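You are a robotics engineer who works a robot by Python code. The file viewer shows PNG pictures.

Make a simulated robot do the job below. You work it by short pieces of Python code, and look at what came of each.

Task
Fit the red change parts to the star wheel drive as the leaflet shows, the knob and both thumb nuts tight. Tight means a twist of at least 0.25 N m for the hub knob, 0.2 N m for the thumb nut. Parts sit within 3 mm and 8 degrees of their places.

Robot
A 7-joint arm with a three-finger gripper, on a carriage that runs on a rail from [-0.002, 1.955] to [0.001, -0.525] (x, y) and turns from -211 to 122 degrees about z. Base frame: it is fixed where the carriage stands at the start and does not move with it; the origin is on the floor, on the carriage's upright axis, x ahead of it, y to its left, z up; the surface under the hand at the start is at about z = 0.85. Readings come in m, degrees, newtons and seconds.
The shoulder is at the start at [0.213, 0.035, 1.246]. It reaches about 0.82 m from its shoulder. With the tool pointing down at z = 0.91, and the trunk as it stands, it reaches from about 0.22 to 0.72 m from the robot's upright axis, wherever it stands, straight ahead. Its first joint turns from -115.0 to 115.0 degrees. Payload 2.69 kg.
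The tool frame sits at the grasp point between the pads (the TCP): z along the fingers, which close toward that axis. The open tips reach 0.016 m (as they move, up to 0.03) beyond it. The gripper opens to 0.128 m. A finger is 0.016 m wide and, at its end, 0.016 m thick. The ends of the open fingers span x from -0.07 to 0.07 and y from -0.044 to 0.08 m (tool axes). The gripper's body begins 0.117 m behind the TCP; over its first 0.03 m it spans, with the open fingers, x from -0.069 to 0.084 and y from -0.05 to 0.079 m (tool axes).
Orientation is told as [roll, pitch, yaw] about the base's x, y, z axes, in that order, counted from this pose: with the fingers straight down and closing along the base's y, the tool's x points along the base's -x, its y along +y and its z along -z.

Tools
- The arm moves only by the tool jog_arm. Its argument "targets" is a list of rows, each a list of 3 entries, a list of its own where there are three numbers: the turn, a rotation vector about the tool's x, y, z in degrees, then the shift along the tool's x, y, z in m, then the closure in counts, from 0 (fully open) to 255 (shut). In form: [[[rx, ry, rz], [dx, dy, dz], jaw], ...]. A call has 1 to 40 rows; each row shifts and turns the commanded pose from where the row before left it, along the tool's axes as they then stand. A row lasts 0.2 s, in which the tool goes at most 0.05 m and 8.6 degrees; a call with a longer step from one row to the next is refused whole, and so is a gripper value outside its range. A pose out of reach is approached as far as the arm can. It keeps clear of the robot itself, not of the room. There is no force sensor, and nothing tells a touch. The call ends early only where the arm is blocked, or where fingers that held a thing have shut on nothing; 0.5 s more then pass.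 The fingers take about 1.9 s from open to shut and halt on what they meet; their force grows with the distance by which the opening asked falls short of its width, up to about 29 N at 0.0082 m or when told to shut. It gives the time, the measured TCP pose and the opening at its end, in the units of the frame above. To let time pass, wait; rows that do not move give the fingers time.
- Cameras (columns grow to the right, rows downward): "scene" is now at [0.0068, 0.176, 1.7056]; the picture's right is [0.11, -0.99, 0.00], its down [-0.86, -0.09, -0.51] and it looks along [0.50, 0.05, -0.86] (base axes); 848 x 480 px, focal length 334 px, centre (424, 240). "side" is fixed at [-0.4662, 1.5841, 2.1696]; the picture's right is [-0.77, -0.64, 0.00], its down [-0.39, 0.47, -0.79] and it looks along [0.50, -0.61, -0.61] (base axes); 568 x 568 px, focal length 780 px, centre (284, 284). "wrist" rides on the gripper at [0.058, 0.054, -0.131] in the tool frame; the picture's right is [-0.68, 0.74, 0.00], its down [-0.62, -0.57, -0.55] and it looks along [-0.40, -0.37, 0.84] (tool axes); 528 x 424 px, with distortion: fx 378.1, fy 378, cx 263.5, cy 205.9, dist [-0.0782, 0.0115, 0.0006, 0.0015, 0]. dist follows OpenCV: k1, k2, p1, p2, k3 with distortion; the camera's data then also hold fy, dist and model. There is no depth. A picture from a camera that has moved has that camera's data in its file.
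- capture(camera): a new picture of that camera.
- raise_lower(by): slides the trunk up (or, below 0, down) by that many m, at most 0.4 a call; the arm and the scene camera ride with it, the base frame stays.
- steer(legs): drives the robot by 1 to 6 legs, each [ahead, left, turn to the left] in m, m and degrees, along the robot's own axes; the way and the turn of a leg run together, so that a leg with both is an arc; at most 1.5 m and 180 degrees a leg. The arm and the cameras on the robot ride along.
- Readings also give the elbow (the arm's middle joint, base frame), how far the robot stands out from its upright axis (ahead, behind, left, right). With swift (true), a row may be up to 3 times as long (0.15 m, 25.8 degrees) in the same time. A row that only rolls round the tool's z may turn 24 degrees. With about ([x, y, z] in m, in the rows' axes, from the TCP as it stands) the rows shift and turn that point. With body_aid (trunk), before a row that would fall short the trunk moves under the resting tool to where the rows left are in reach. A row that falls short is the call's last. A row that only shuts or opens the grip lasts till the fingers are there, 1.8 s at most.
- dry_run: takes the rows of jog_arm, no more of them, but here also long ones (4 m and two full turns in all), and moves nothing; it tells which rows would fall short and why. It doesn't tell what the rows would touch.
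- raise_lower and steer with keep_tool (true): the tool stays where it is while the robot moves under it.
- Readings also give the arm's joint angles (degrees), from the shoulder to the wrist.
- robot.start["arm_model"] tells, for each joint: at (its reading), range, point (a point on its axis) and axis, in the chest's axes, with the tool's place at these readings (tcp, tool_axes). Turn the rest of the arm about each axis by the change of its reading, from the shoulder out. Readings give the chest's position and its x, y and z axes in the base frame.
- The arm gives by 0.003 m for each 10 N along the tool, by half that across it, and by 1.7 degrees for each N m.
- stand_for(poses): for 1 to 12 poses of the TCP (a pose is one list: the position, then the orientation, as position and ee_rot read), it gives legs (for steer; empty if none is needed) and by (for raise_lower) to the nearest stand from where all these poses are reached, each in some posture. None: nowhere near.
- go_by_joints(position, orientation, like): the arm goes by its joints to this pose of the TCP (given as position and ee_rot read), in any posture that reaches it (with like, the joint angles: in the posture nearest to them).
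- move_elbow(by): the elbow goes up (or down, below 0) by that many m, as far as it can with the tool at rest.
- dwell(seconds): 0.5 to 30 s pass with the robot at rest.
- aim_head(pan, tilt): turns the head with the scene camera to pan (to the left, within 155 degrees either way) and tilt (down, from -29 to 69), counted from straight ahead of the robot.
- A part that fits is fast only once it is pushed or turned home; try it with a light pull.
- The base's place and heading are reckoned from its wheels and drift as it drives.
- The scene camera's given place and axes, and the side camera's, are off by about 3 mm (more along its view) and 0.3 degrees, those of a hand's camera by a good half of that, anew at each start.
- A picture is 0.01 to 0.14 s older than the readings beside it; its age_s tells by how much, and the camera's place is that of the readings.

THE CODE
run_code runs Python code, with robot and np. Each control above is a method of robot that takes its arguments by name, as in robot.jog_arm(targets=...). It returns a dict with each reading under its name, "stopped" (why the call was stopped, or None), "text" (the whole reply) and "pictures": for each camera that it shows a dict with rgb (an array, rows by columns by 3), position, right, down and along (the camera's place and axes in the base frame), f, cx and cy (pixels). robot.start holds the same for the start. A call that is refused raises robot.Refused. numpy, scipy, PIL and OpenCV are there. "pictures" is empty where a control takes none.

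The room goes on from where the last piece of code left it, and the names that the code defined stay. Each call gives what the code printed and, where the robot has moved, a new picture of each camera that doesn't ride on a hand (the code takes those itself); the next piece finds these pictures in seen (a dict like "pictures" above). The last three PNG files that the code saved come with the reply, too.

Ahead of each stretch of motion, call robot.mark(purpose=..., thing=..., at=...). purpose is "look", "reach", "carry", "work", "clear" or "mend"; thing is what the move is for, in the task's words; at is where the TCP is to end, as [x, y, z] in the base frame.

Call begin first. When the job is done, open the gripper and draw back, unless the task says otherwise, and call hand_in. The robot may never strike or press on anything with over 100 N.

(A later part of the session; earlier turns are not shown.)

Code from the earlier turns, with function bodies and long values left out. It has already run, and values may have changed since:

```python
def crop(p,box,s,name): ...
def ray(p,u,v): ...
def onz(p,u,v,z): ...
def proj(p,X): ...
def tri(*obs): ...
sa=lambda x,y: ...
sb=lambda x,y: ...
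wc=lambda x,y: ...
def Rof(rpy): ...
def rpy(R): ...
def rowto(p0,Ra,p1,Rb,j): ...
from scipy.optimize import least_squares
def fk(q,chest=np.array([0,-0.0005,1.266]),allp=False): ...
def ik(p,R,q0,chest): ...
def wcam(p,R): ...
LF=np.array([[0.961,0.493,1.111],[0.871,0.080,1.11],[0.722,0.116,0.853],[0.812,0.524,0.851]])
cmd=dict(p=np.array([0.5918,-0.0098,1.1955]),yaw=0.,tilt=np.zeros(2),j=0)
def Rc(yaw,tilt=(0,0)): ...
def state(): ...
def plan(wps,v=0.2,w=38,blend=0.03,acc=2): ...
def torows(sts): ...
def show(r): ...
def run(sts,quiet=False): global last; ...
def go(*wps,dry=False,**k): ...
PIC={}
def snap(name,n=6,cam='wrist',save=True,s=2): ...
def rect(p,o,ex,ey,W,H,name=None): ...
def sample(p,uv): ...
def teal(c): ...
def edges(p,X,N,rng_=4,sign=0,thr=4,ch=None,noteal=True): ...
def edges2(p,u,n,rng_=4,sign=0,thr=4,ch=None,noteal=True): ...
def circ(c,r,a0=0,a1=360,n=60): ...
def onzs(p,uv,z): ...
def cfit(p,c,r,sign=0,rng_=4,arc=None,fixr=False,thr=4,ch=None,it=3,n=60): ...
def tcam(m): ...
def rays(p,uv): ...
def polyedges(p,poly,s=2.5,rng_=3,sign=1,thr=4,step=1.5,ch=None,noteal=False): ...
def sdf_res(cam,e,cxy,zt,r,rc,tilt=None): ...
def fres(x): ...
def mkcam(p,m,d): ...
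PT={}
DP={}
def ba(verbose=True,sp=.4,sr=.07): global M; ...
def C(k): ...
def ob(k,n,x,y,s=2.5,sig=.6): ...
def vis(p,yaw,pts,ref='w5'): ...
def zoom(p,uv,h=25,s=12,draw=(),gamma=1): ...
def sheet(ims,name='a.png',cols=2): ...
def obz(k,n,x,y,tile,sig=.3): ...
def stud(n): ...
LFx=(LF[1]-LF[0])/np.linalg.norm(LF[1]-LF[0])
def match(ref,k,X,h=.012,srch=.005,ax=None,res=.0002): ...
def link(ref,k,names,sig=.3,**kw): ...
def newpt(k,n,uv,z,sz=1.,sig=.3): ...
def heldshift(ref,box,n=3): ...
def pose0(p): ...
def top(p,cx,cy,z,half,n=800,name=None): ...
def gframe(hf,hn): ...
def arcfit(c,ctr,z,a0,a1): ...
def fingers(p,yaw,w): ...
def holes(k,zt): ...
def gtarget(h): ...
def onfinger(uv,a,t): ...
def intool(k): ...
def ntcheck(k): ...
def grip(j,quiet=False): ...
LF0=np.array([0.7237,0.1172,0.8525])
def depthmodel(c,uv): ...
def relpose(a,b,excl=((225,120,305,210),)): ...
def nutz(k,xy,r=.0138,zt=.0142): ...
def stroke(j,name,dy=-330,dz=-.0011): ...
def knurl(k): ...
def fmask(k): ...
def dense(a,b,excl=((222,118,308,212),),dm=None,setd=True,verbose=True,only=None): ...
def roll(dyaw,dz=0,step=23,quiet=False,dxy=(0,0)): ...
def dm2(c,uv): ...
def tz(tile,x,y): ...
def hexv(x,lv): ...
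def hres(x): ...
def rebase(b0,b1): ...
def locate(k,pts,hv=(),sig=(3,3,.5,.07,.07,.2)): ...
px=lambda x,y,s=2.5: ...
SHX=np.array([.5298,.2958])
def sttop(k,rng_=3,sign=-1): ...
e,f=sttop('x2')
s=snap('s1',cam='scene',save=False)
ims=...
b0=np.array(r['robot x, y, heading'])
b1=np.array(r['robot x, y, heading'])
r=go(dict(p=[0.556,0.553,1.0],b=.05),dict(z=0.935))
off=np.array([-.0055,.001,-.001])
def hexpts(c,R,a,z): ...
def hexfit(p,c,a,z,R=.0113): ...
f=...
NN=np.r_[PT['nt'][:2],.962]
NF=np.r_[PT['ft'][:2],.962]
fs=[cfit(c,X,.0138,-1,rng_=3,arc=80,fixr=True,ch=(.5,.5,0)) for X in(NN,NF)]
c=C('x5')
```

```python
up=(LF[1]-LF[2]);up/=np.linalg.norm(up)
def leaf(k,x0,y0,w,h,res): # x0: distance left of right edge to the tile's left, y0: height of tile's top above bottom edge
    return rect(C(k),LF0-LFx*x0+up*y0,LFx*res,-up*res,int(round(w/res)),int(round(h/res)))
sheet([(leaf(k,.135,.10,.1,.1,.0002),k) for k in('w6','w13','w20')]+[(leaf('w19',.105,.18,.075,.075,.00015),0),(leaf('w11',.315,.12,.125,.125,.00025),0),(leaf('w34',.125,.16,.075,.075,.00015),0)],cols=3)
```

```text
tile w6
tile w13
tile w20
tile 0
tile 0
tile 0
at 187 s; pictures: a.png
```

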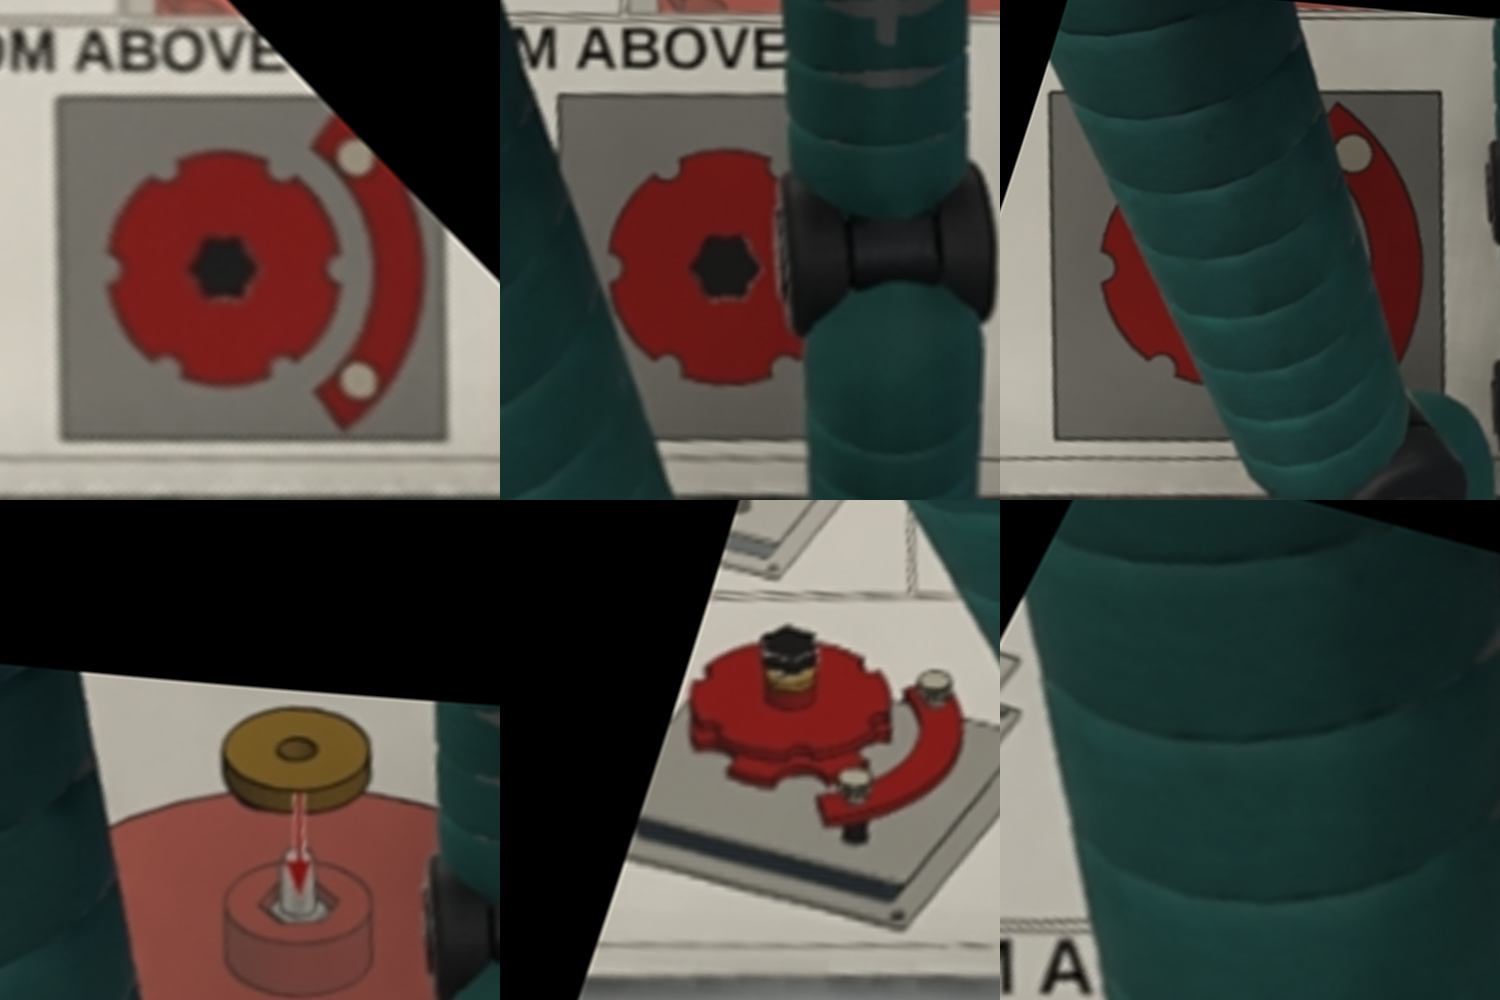

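```python
r=go(dict(p=[0.5547,0.5542,0.915],b=.008),dict(z=0.8935),v=.08)
r=grip(192);snap('x8',save=False);c=C('x8');zt1=c['T'][2]-.8783;print(zt1)
h1=hexfit(intool('x8'),[0,0],45,zt1)
def hexyaw(h,near,target=.25):
    y=target-(180-h[2]);return y+60*round((near-y)/60)
y=hexyaw(h1,-70);print(y)
if .04<r['gripper_width']<.046:
    robot.mark(purpose='carry',thing='lower star wheel onto the hex shaft',at=[0.5305,0.2945,0.972])
    r=go(dict(z=1.075,b=.08),dict(p=[0.5306,0.2945,1.075],yaw=y,b=.012),dict(z=1.053),v=.17)
    snap('x9',s=2.5);hexfit(intool('x9'),[0,0],h1[2],zt1)
```

```text
t 188.4 p [0.5561, 0.5543, 0.8929] rot [0.0, -0.1, -60.2] w 0.0604 q [-22.3, 18.0, 41.7, 112.2, -7.8, 30.1, 57.0] stop None | cmd [0.5547 0.5542 0.8935] -60.1 132 err mm [ 1.4  0.1 -0.6]
t 189.3 p [0.5542, 0.5541, 0.8937] rot [0.0, -0.1, -60.2] w 0.0405 q [-22.3, 18.0, 41.6, 112.5, -7.7, 29.9, 57.1] stop None | cmd [0.5547 0.5542 0.8935] -60.1 192 err mm [-0.5 -0.1  0.2]
0.015348497900629088
hex [ 0.04  0.11 44.67 11.34] 0.071 84
-75.07678317689368
t 192.7 p [0.5311, 0.2934, 1.0525] rot [0.0, -0.1, -75.0] w 0.0405 q [4.3, 22.9, 21.7, 101.1, -18.5, 67.0, 29.5] stop None | cmd [0.5306 0.2945 1.053 ] -75.1 192 err mm [ 0.5 -1.1 -0.5]
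hex [ 0.2   0.25 44.73 11.48] 0.107 84
at 193 s; pictures: scene, side, x9.png
```

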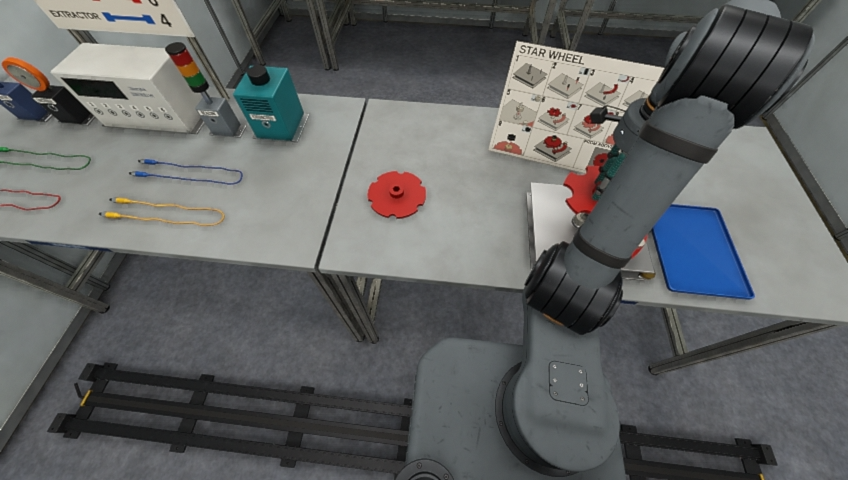

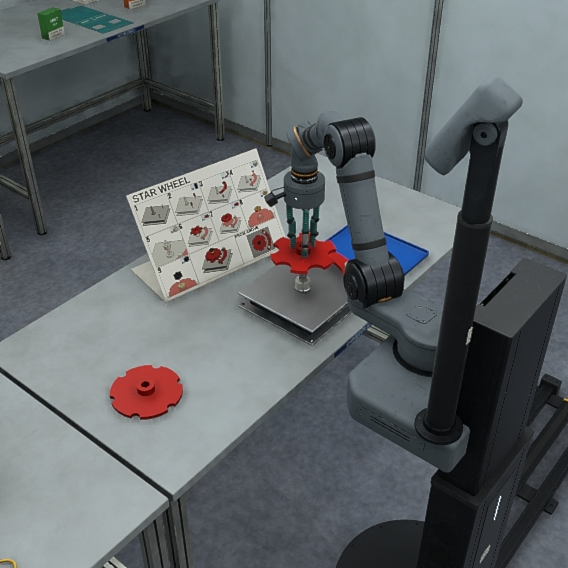

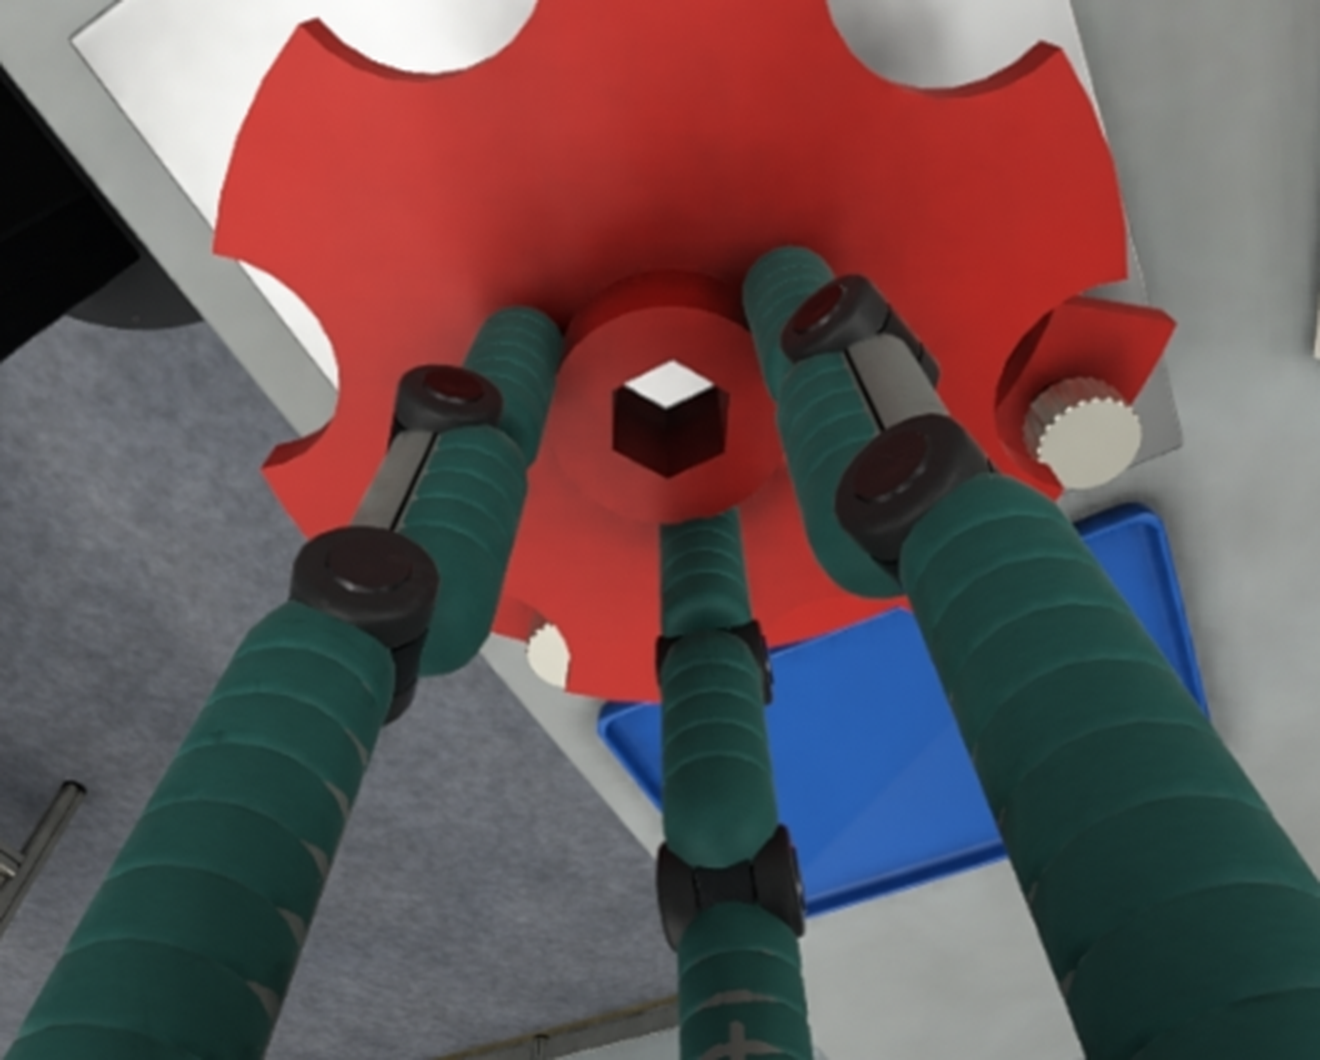

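```python
c=C('x9');f=cfit(c,NF,.0138,-1,rng_=4,arc=80,fixr=True,ch=(.5,.5,0));print(f['c'])
c=locate('x9',[(NF,f['uv'],.4),(PT['c3'],px(1182,445),.8),(PT['c1'],px(71,41),.8),(PT['gfo'],px(1176,323),.8)])
e=SHX-c['T'][:2];print(e)
if np.linalg.norm(e)<.005:
    r=go(dict(p=np.r_[cmd['p'][:2]+e*.8,1.047],b=.003),dict(z=1.031),v=.04)
    snap('x10',s=2.5);DP['x10']=np.r_[DP['x9'][:2],0,0,0,0];c=C('x10')
    sheet([zoom(c,(268,165),h=40,s=10,draw=[circ(PT['st'],.004),circ(np.r_[c['T'][:2],PT['st'][2]],.004)])],cols=1)
```

```text
[0.6109 0.1991 0.962 ]
locate x9 [-0.38 -0.42  0.45  0.    0.02  0.21] [ 0.4  0.1 -0.2  0.4 -1.   0.6  0.2 -0.6] [0.5306 0.2932 1.0528] [ -0.06  -0.08 -74.78]
[-0.0008  0.0026]
t 194.0 p [0.5306, 0.2963, 1.0303] rot [0.0, -0.1, -74.9] w 0.0405 q [3.4, 23.9, 23.6, 104.0, -16.7, 61.3, 31.3] stop None | cmd [0.53   0.2966 1.031 ] -75.1 192 err mm [ 0.6 -0.3 -0.7]
tile (228, 125, 10)
at 194 s; pictures: scene, side, x10.png, a.png
```

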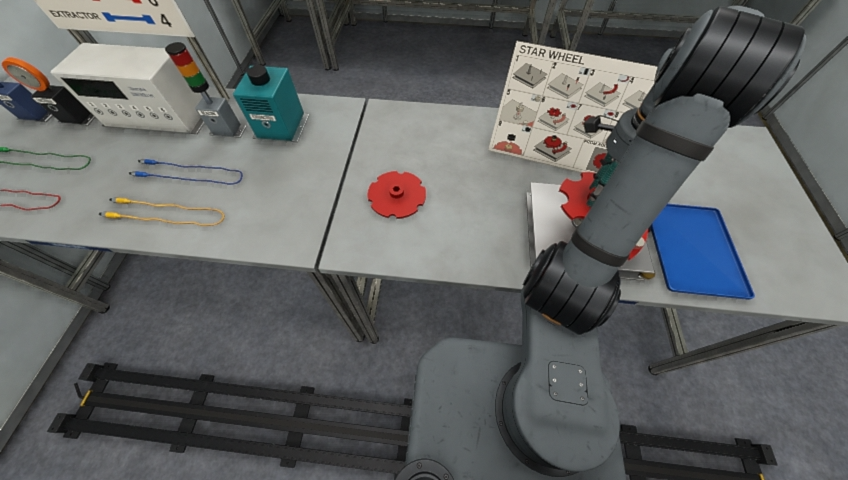

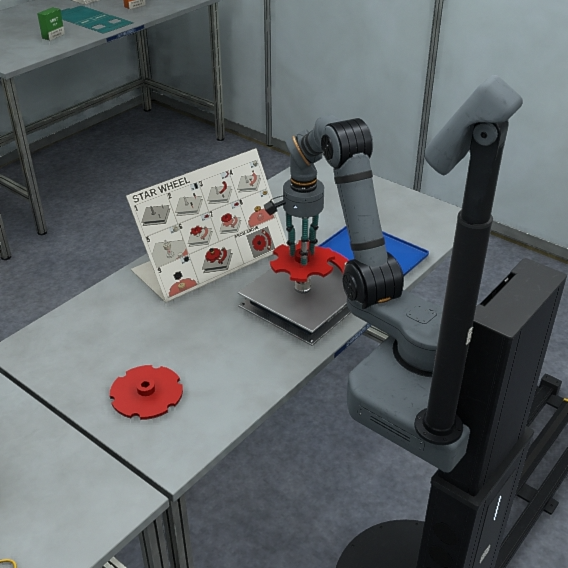

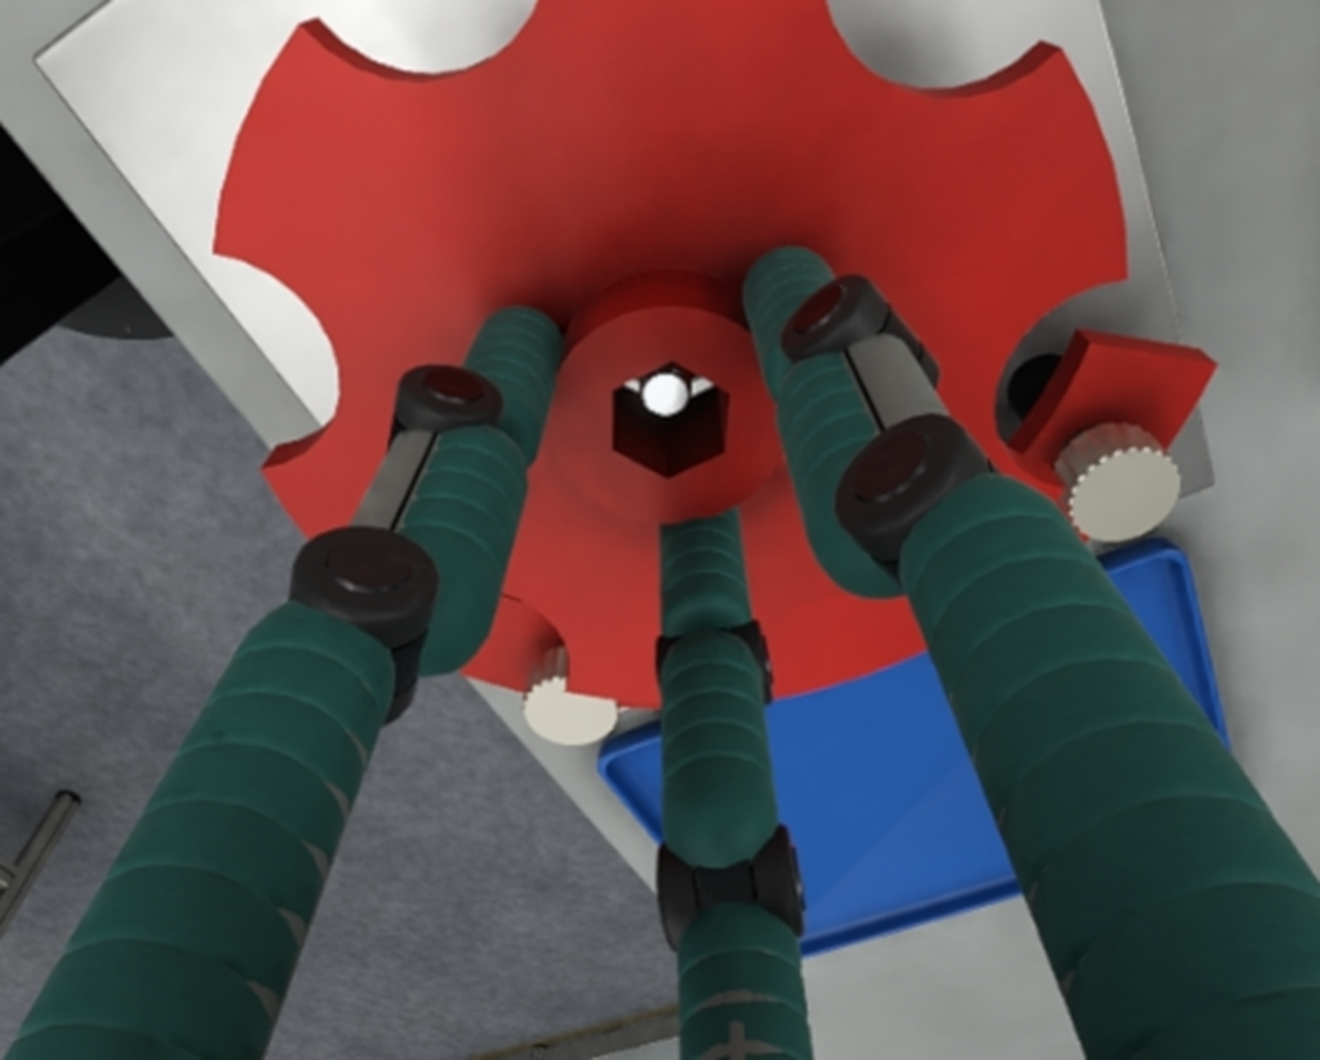

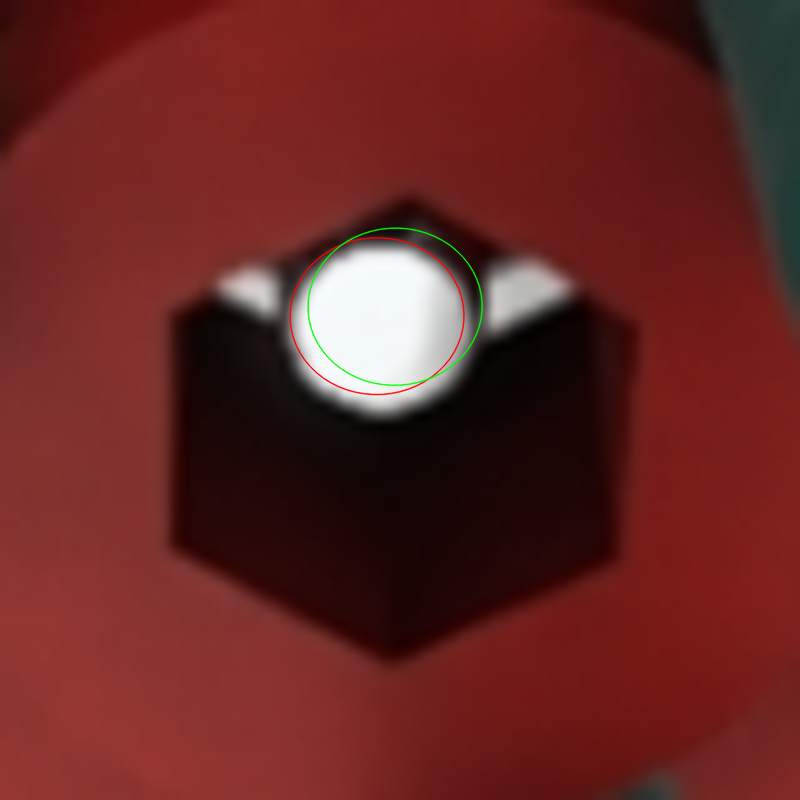

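```python
e,f=sttop('x10');c=C('x10');g=cfit(c,NF,.0138,-1,rng_=4,arc=80,fixr=True,ch=(.5,.5,0))
c=locate('x10',[(NF,g['uv'],.4),(PT['st'],f['uv'],.3),(PT['c3'],px(1214,484),.8),(PT['c1'],px(35,60),.8),(PT['gfo'],px(1217,364),.8)])
e2=SHX-c['T'][:2];print(e2);e=(e+e2)/2
r=go(dict(p=np.r_[cmd['p'][:2]+e*.85,1.029],yaw=-75.25,b=.002),dict(z=1.016),v=.025)
snap('_t',save=False);h=hexfit(intool('_t'),[0,0],h1[2],zt1);sttop('_t')
if np.abs(h[:2]).max()<1 and r['position'][2]-cmd['p'][2]<.002:
    r=go(dict(z=0.9722),v=.05)
snap('x11',s=2);sttop('x11',sign=0)
```

```text
shaft top rel. tool [-1.06 -0.7 ] 0.0041 0.13
locate x10 [-0.27  0.23  0.32 -0.06  0.01  0.09] [ 0.7  1.  -0.1 -1.2 -0.4  0.6 -0.6  3.1  0.   0.3] [0.5306 0.2966 1.0309] [ -0.09  -0.14 -74.85]
[-0.0008 -0.0008]
t 195.4 p [0.5292, 0.2941, 1.0152] rot [-0.1, -0.1, -75.4] w 0.0405 q [2.9, 24.7, 25.1, 105.7, -15.5, 57.3, 32.6] stop None | cmd [0.5292 0.296  1.016 ] -75.2 192 err mm [ 0.  -1.9 -0.8]
hex [ 0.09  0.11 44.6  11.34] 0.113 84
shaft top rel. tool [ 0.16 -0.01] 0.0041 0.22
t 197.0 p [0.5304, 0.2953, 0.9733] rot [-0.1, -0.1, -75.4] w 0.0405 q [1.8, 26.2, 30.4, 108.6, -12.6, 47.6, 35.0] stop None | cmd [0.5292 0.296  0.9722] -75.2 192 err mm [ 1.2 -0.7  1.1]
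shaft top rel. tool [-0.46  0.11] 0.0041 0.21
at 197 s; pictures: scene, side, x11.png
```

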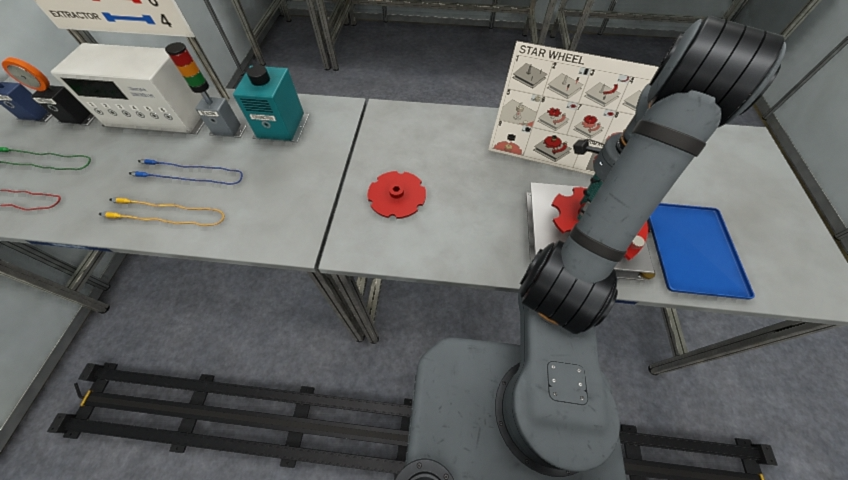

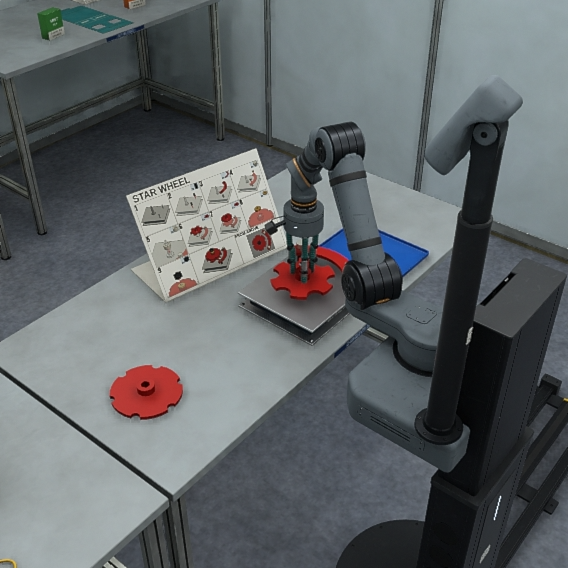

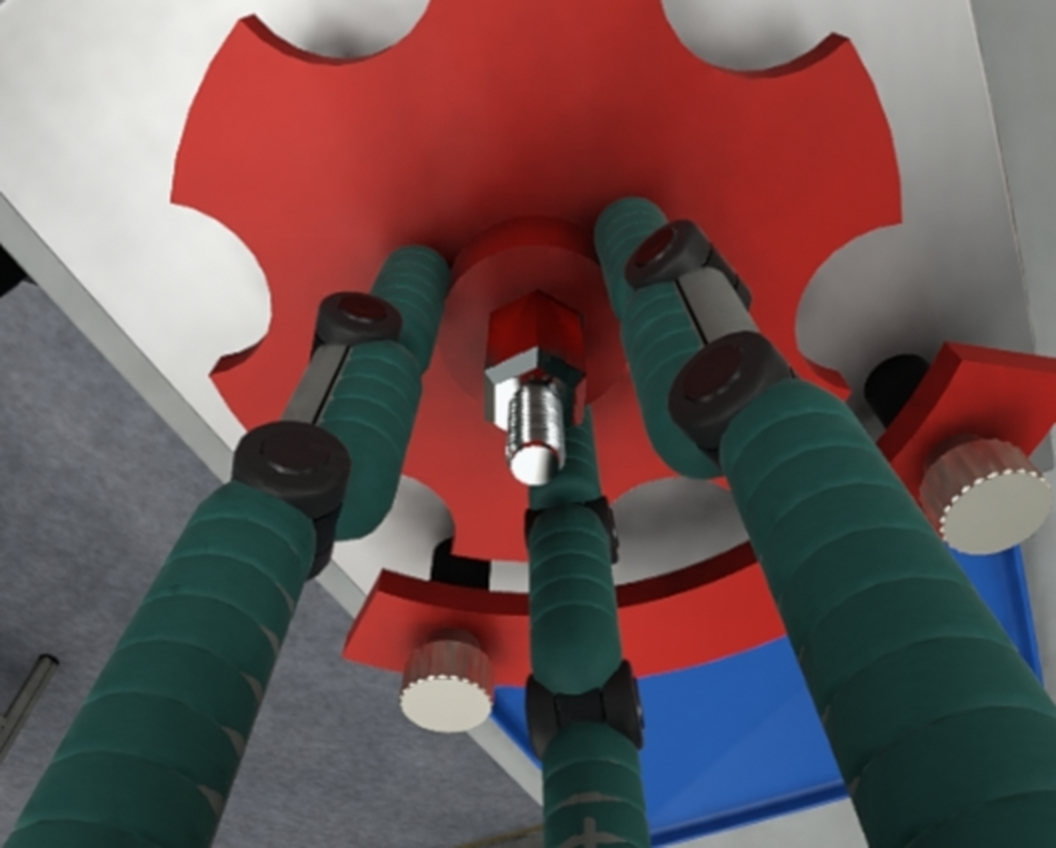

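```python
robot.mark(purpose='clear',thing='lower star wheel',at=[0.53,0.296,1.055])
grip(136,True);snap('x12',save=False)
robot.mark(purpose='reach',thing='upper star wheel (small notches)',at=[0.607,0.788,0.894])
wp=[dict(z=1.065,j=132,b=.028),dict(p=[0.607,0.788,1.02],yaw=-30,b=.06),dict(z=0.935)]
go(*wp,dry=True)
r=go(*wp,v=.22)
snap('x13',s=2.5)
```

```text
19 every row is in reach
t 201.7 p [0.6073, 0.787, 0.9358] rot [-0.2, 0.0, -30.1] w 0.0629 q [-29.4, -1.1, 56.6, 64.5, -19.1, 69.4, 41.5] stop None | cmd [0.607 0.788 0.935] -30.0 132 err mm [ 0.3 -1.   0.8]
at 202 s; pictures: scene, side, x13.png
```

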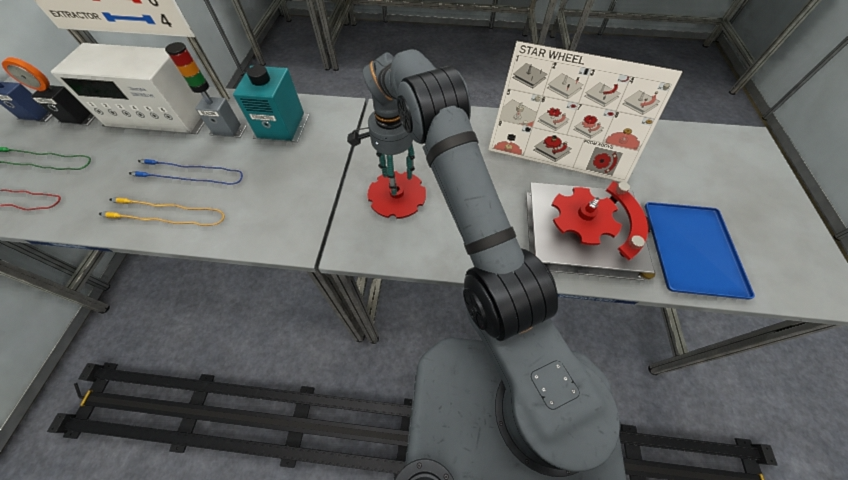

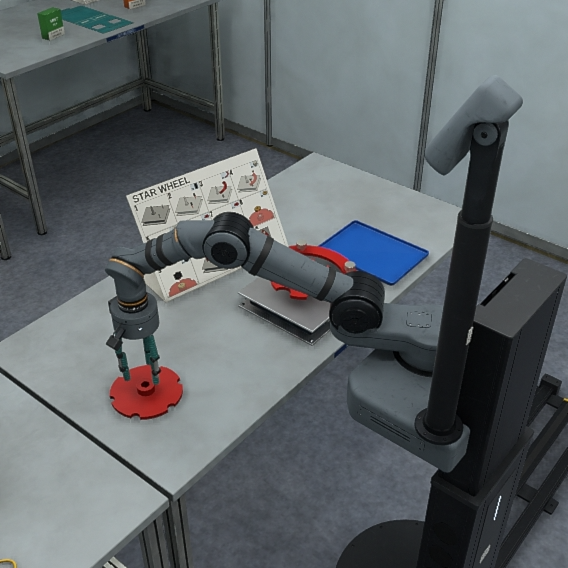

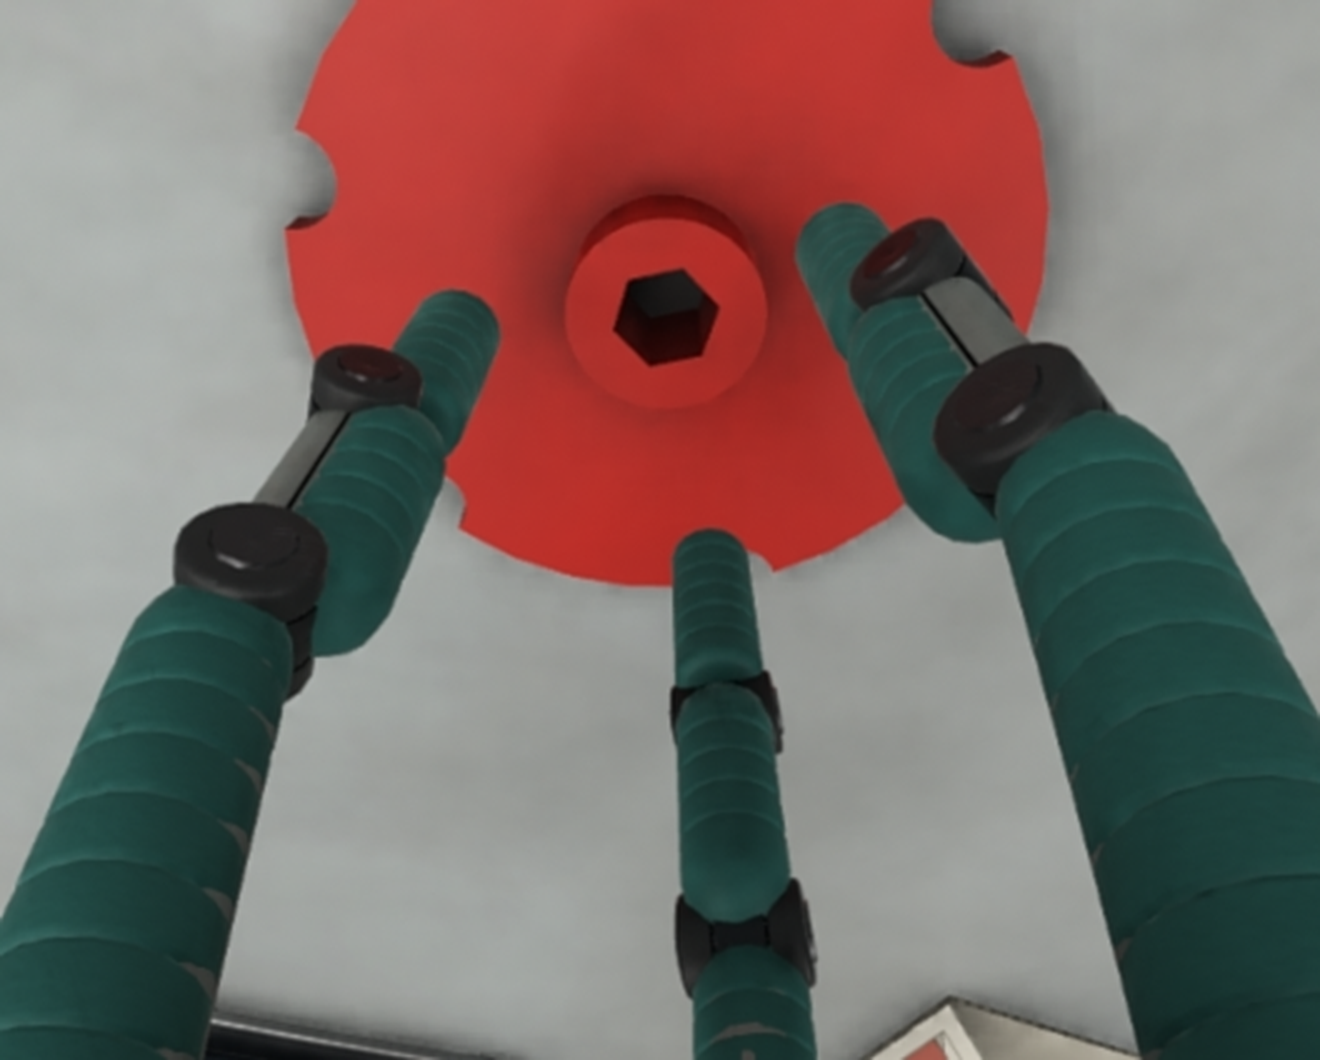

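```python
c=C('x13');hx=hexfit(c,onz(c,*px(666,317),.8783),28,.8783);e=hx[:2]/1000-c['T'][:2];print(e)
assert np.linalg.norm(e)<.005
r=go(dict(p=np.r_[cmd['p'][:2]+e*.8,0.915],b=.008),dict(z=0.8935),v=.08)
r=grip(192);snap('x14',save=False);c=C('x14');zt2=c['T'][2]-.8783;print(zt2)
h2=hexfit(intool('x14'),[0,0],(180-(hx[2]+30))%60,zt2)
y=hexyaw(h2,0);print(y)
if .04<r['gripper_width']<.046:
    robot.mark(purpose='carry',thing='upper star wheel onto the hex shaft',at=[0.5298,0.2958,1.001])
    r=go(dict(z=1.075,b=.09),dict(p=[0.5296,0.296,1.075],yaw=y,b=.012),dict(z=1.053),v=.2)
    snap('x15',s=2.5);hexfit(intool('x15'),[0,0],h2[2],zt2)
```

```text
hex [606.25 789.38  29.55  11.37] 0.037 84
[-0.001   0.0019]
t 203.2 p [0.6069, 0.789, 0.8919] rot [-0.1, 0.0, -30.1] w 0.0629 q [-29.7, -0.9, 61.4, 65.0, -17.0, 62.8, 43.7] stop None | cmd [0.6062 0.7895 0.8935] -30.0 132 err mm [ 0.7 -0.5 -1.6]
t 204.1 p [0.6065, 0.7891, 0.892] rot [-0.2, 0.1, -30.1] w 0.0421 q [-29.7, -0.9, 61.4, 64.9, -17.0, 62.9, 43.7] stop None | cmd [0.6062 0.7895 0.8935] -30.0 192 err mm [ 0.3 -0.4 -1.5]
0.014266219946728609
hex [ 0.49  0.41 -0.31 11.29] 0.049 84
-0.06328560863641997
t 208.4 p [0.5295, 0.2946, 1.0526] rot [-0.5, 0.2, -0.4] w 0.0421 q [16.2, 5.4, 20.0, 104.0, -18.4, 65.6, -39.0] stop None | cmd [0.5296 0.296  1.053 ] -0.1 192 err mm [-0.1 -1.4 -0.4]
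hex [ 0.55  0.44 -0.44 11.36] 0.085 81
at 208 s; pictures: scene, side, x15.png
```

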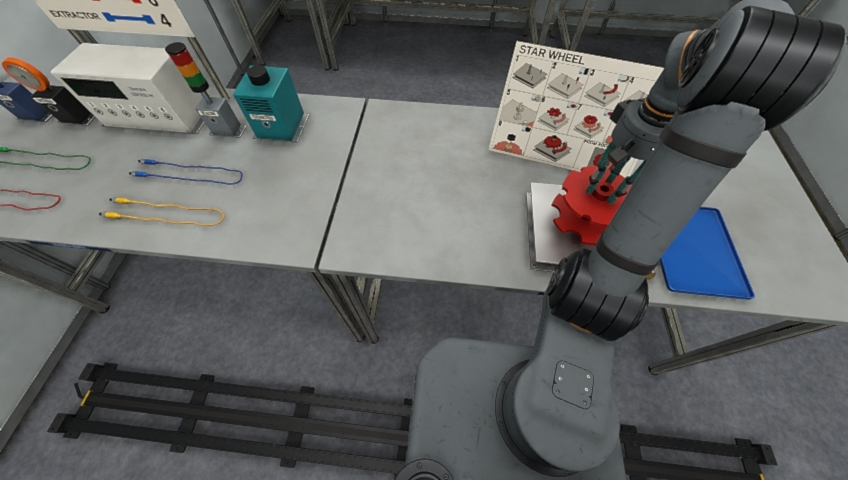

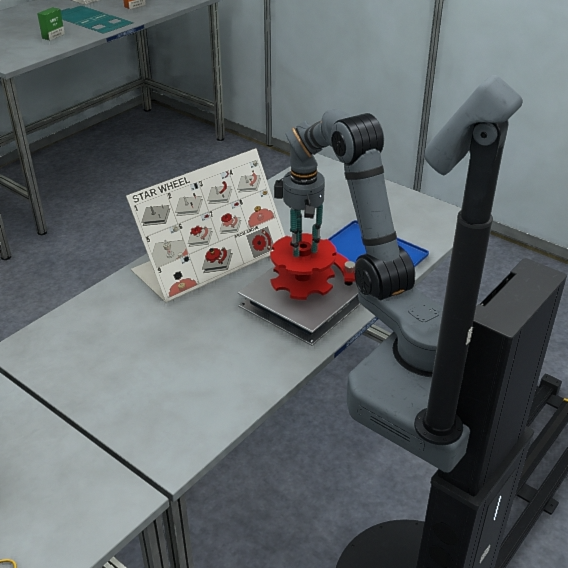

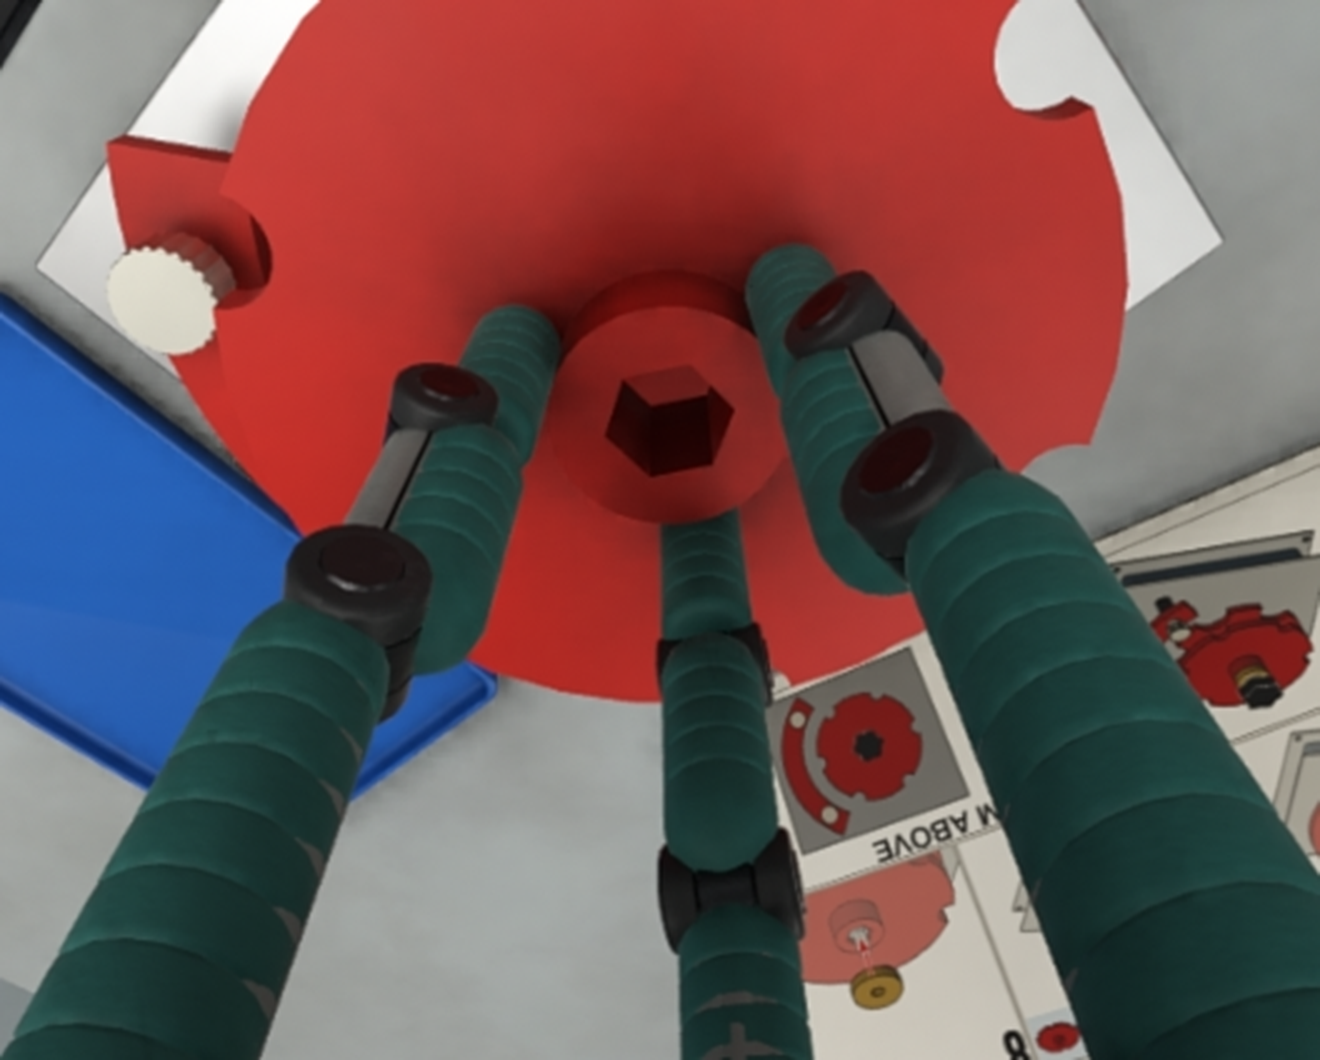

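```python
zt2=.0155
c=C('x15');f=cfit(c,NN,.0138,-1,rng_=4,arc=80,fixr=True,ch=(.5,.5,0));print(f['c'],f['uv'],px(161,300))
c=locate('x15',[(NN,px(161,300),.6),(PT['c4'],px(35,265),.8),(PT['c2'],px(1224,241),.8)])
e=SHX-c['T'][:2];print(e)
if np.linalg.norm(e)<.004:
    r=go(dict(p=np.r_[cmd['p'][:2]+e*.7,1.047],tilt=[.3,-.1],b=.003),dict(z=1.031),v=.04)
    snap('x16',save=False);DP['x16']=np.r_[DP['x15'][:2],0,0,0,0];c=C('x16')
    sheet([zoom(c,(268,165),h=40,s=10,draw=[circ(PT['st'],.004),circ(np.r_[c['T'][:2],PT['st'][2]],.004)])],cols=1)
    e,f=sttop('x16')
```

```text
[0.4485 0.1985 0.962 ] [ 64.354  121.0454] [ 63.9 119.5]
locate x15 [ 0.78 -0.34  0.03 -0.    0.    0.18] [-0.   0.1  0.1  0.3  0.1 -0.4] [0.5307 0.2949 1.0529] [-0.36  0.17 -0.19]
[-0.0009  0.0009]
t 209.8 p [0.5297, 0.2969, 1.0311] rot [0.2, -0.3, -0.2] w 0.0421 q [16.2, 5.9, 21.9, 107.0, -15.5, 59.5, -38.0] stop None | cmd [0.529  0.2966 1.031 ] -0.1 192 err mm [0.7 0.3 0.1]
tile (228, 125, 10)
shaft top rel. tool [-0.54 -0.79] 0.0041 0.21
at 210 s; pictures: scene, side, a.png
```

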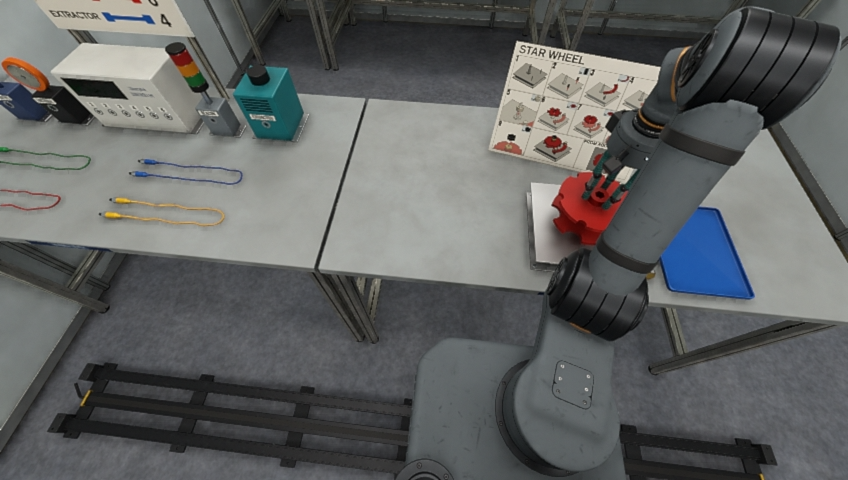

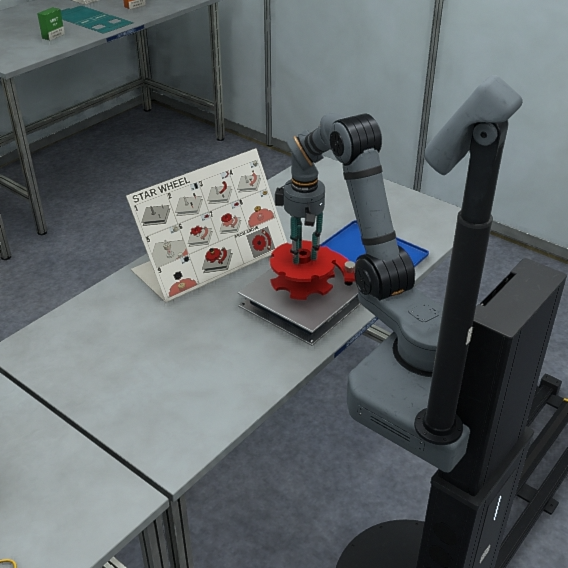

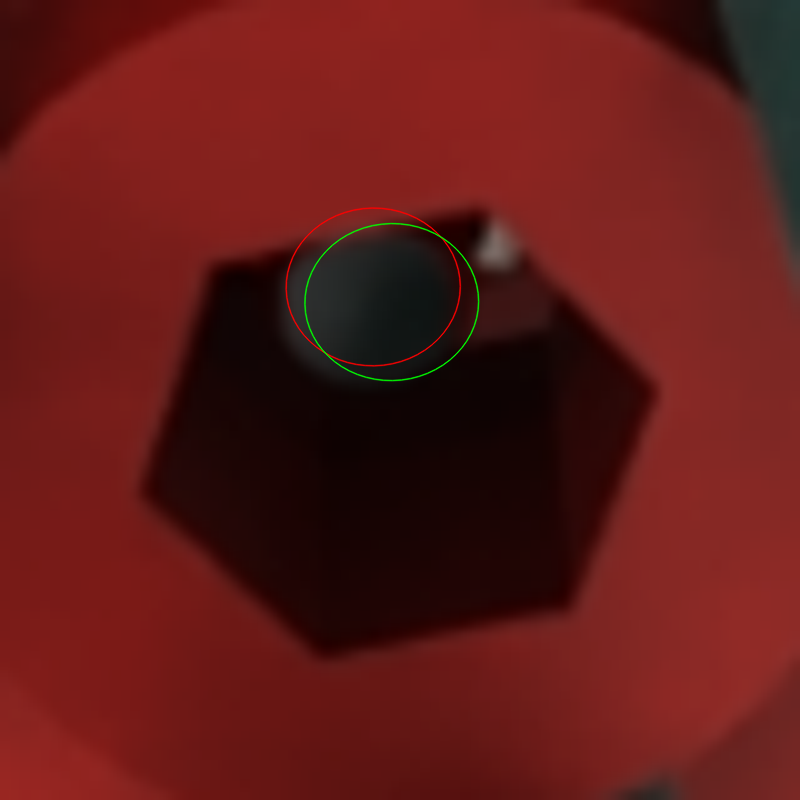

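```python
r=go(dict(p=np.r_[cmd['p'][:2]+e*.85,1.029],tilt=[.15,0],b=.002),dict(z=1.017),v=.025)
snap('_t',save=False);h=hexfit(intool('_t'),[0,0],h2[2],zt2)
if np.abs(h[:2]).max()<1 and r['position'][2]-cmd['p'][2]<.002:
    r=go(dict(z=1.0005),v=.04)
snap('x17',s=2);sttop('x17',sign=0)
sheet([zoom(C(k),proj(C(k),PT['washer'])[0],h=40,s=6,draw=[circ(PT['washer'],.022),circ(PT['washer'],.0053)]) for k in('w21','w25','w39','w35')]+[zoom(PIC[k],proj(PIC[k],PT['washer'])[0],h=15,s=16) for k in('s0','d0')],cols=3)
```

```text
t 211.1 p [0.529, 0.2955, 1.0162] rot [0.2, -0.3, -0.2] w 0.0421 q [16.1, 6.3, 23.3, 108.7, -14.4, 55.8, -37.2] stop None | cmd [0.5285 0.2959 1.017 ] -0.1 192 err mm [ 0.5 -0.4 -0.8]
hex [ 0.02 -0.05 -0.68 11.38] 0.089 84
t 212.3 p [0.5294, 0.2949, 1.0006] rot [0.0, 0.0, -0.3] w 0.0421 q [15.8, 6.6, 25.1, 109.9, -13.7, 52.4, -36.0] stop None | cmd [0.5285 0.2959 1.0005] -0.1 192 err mm [ 0.9 -1.   0.1]
shaft top rel. tool [0.07 0.93] 0.0044 0.23
tile (468, 66, 6)
tile (417, 191, 6)
tile (334, 0, 6)
tile (-20, -19, 6)
tile (443, 250, 16)
tile (355, 270, 16)
at 212 s; pictures: scene, side, x17.png, a.png
```

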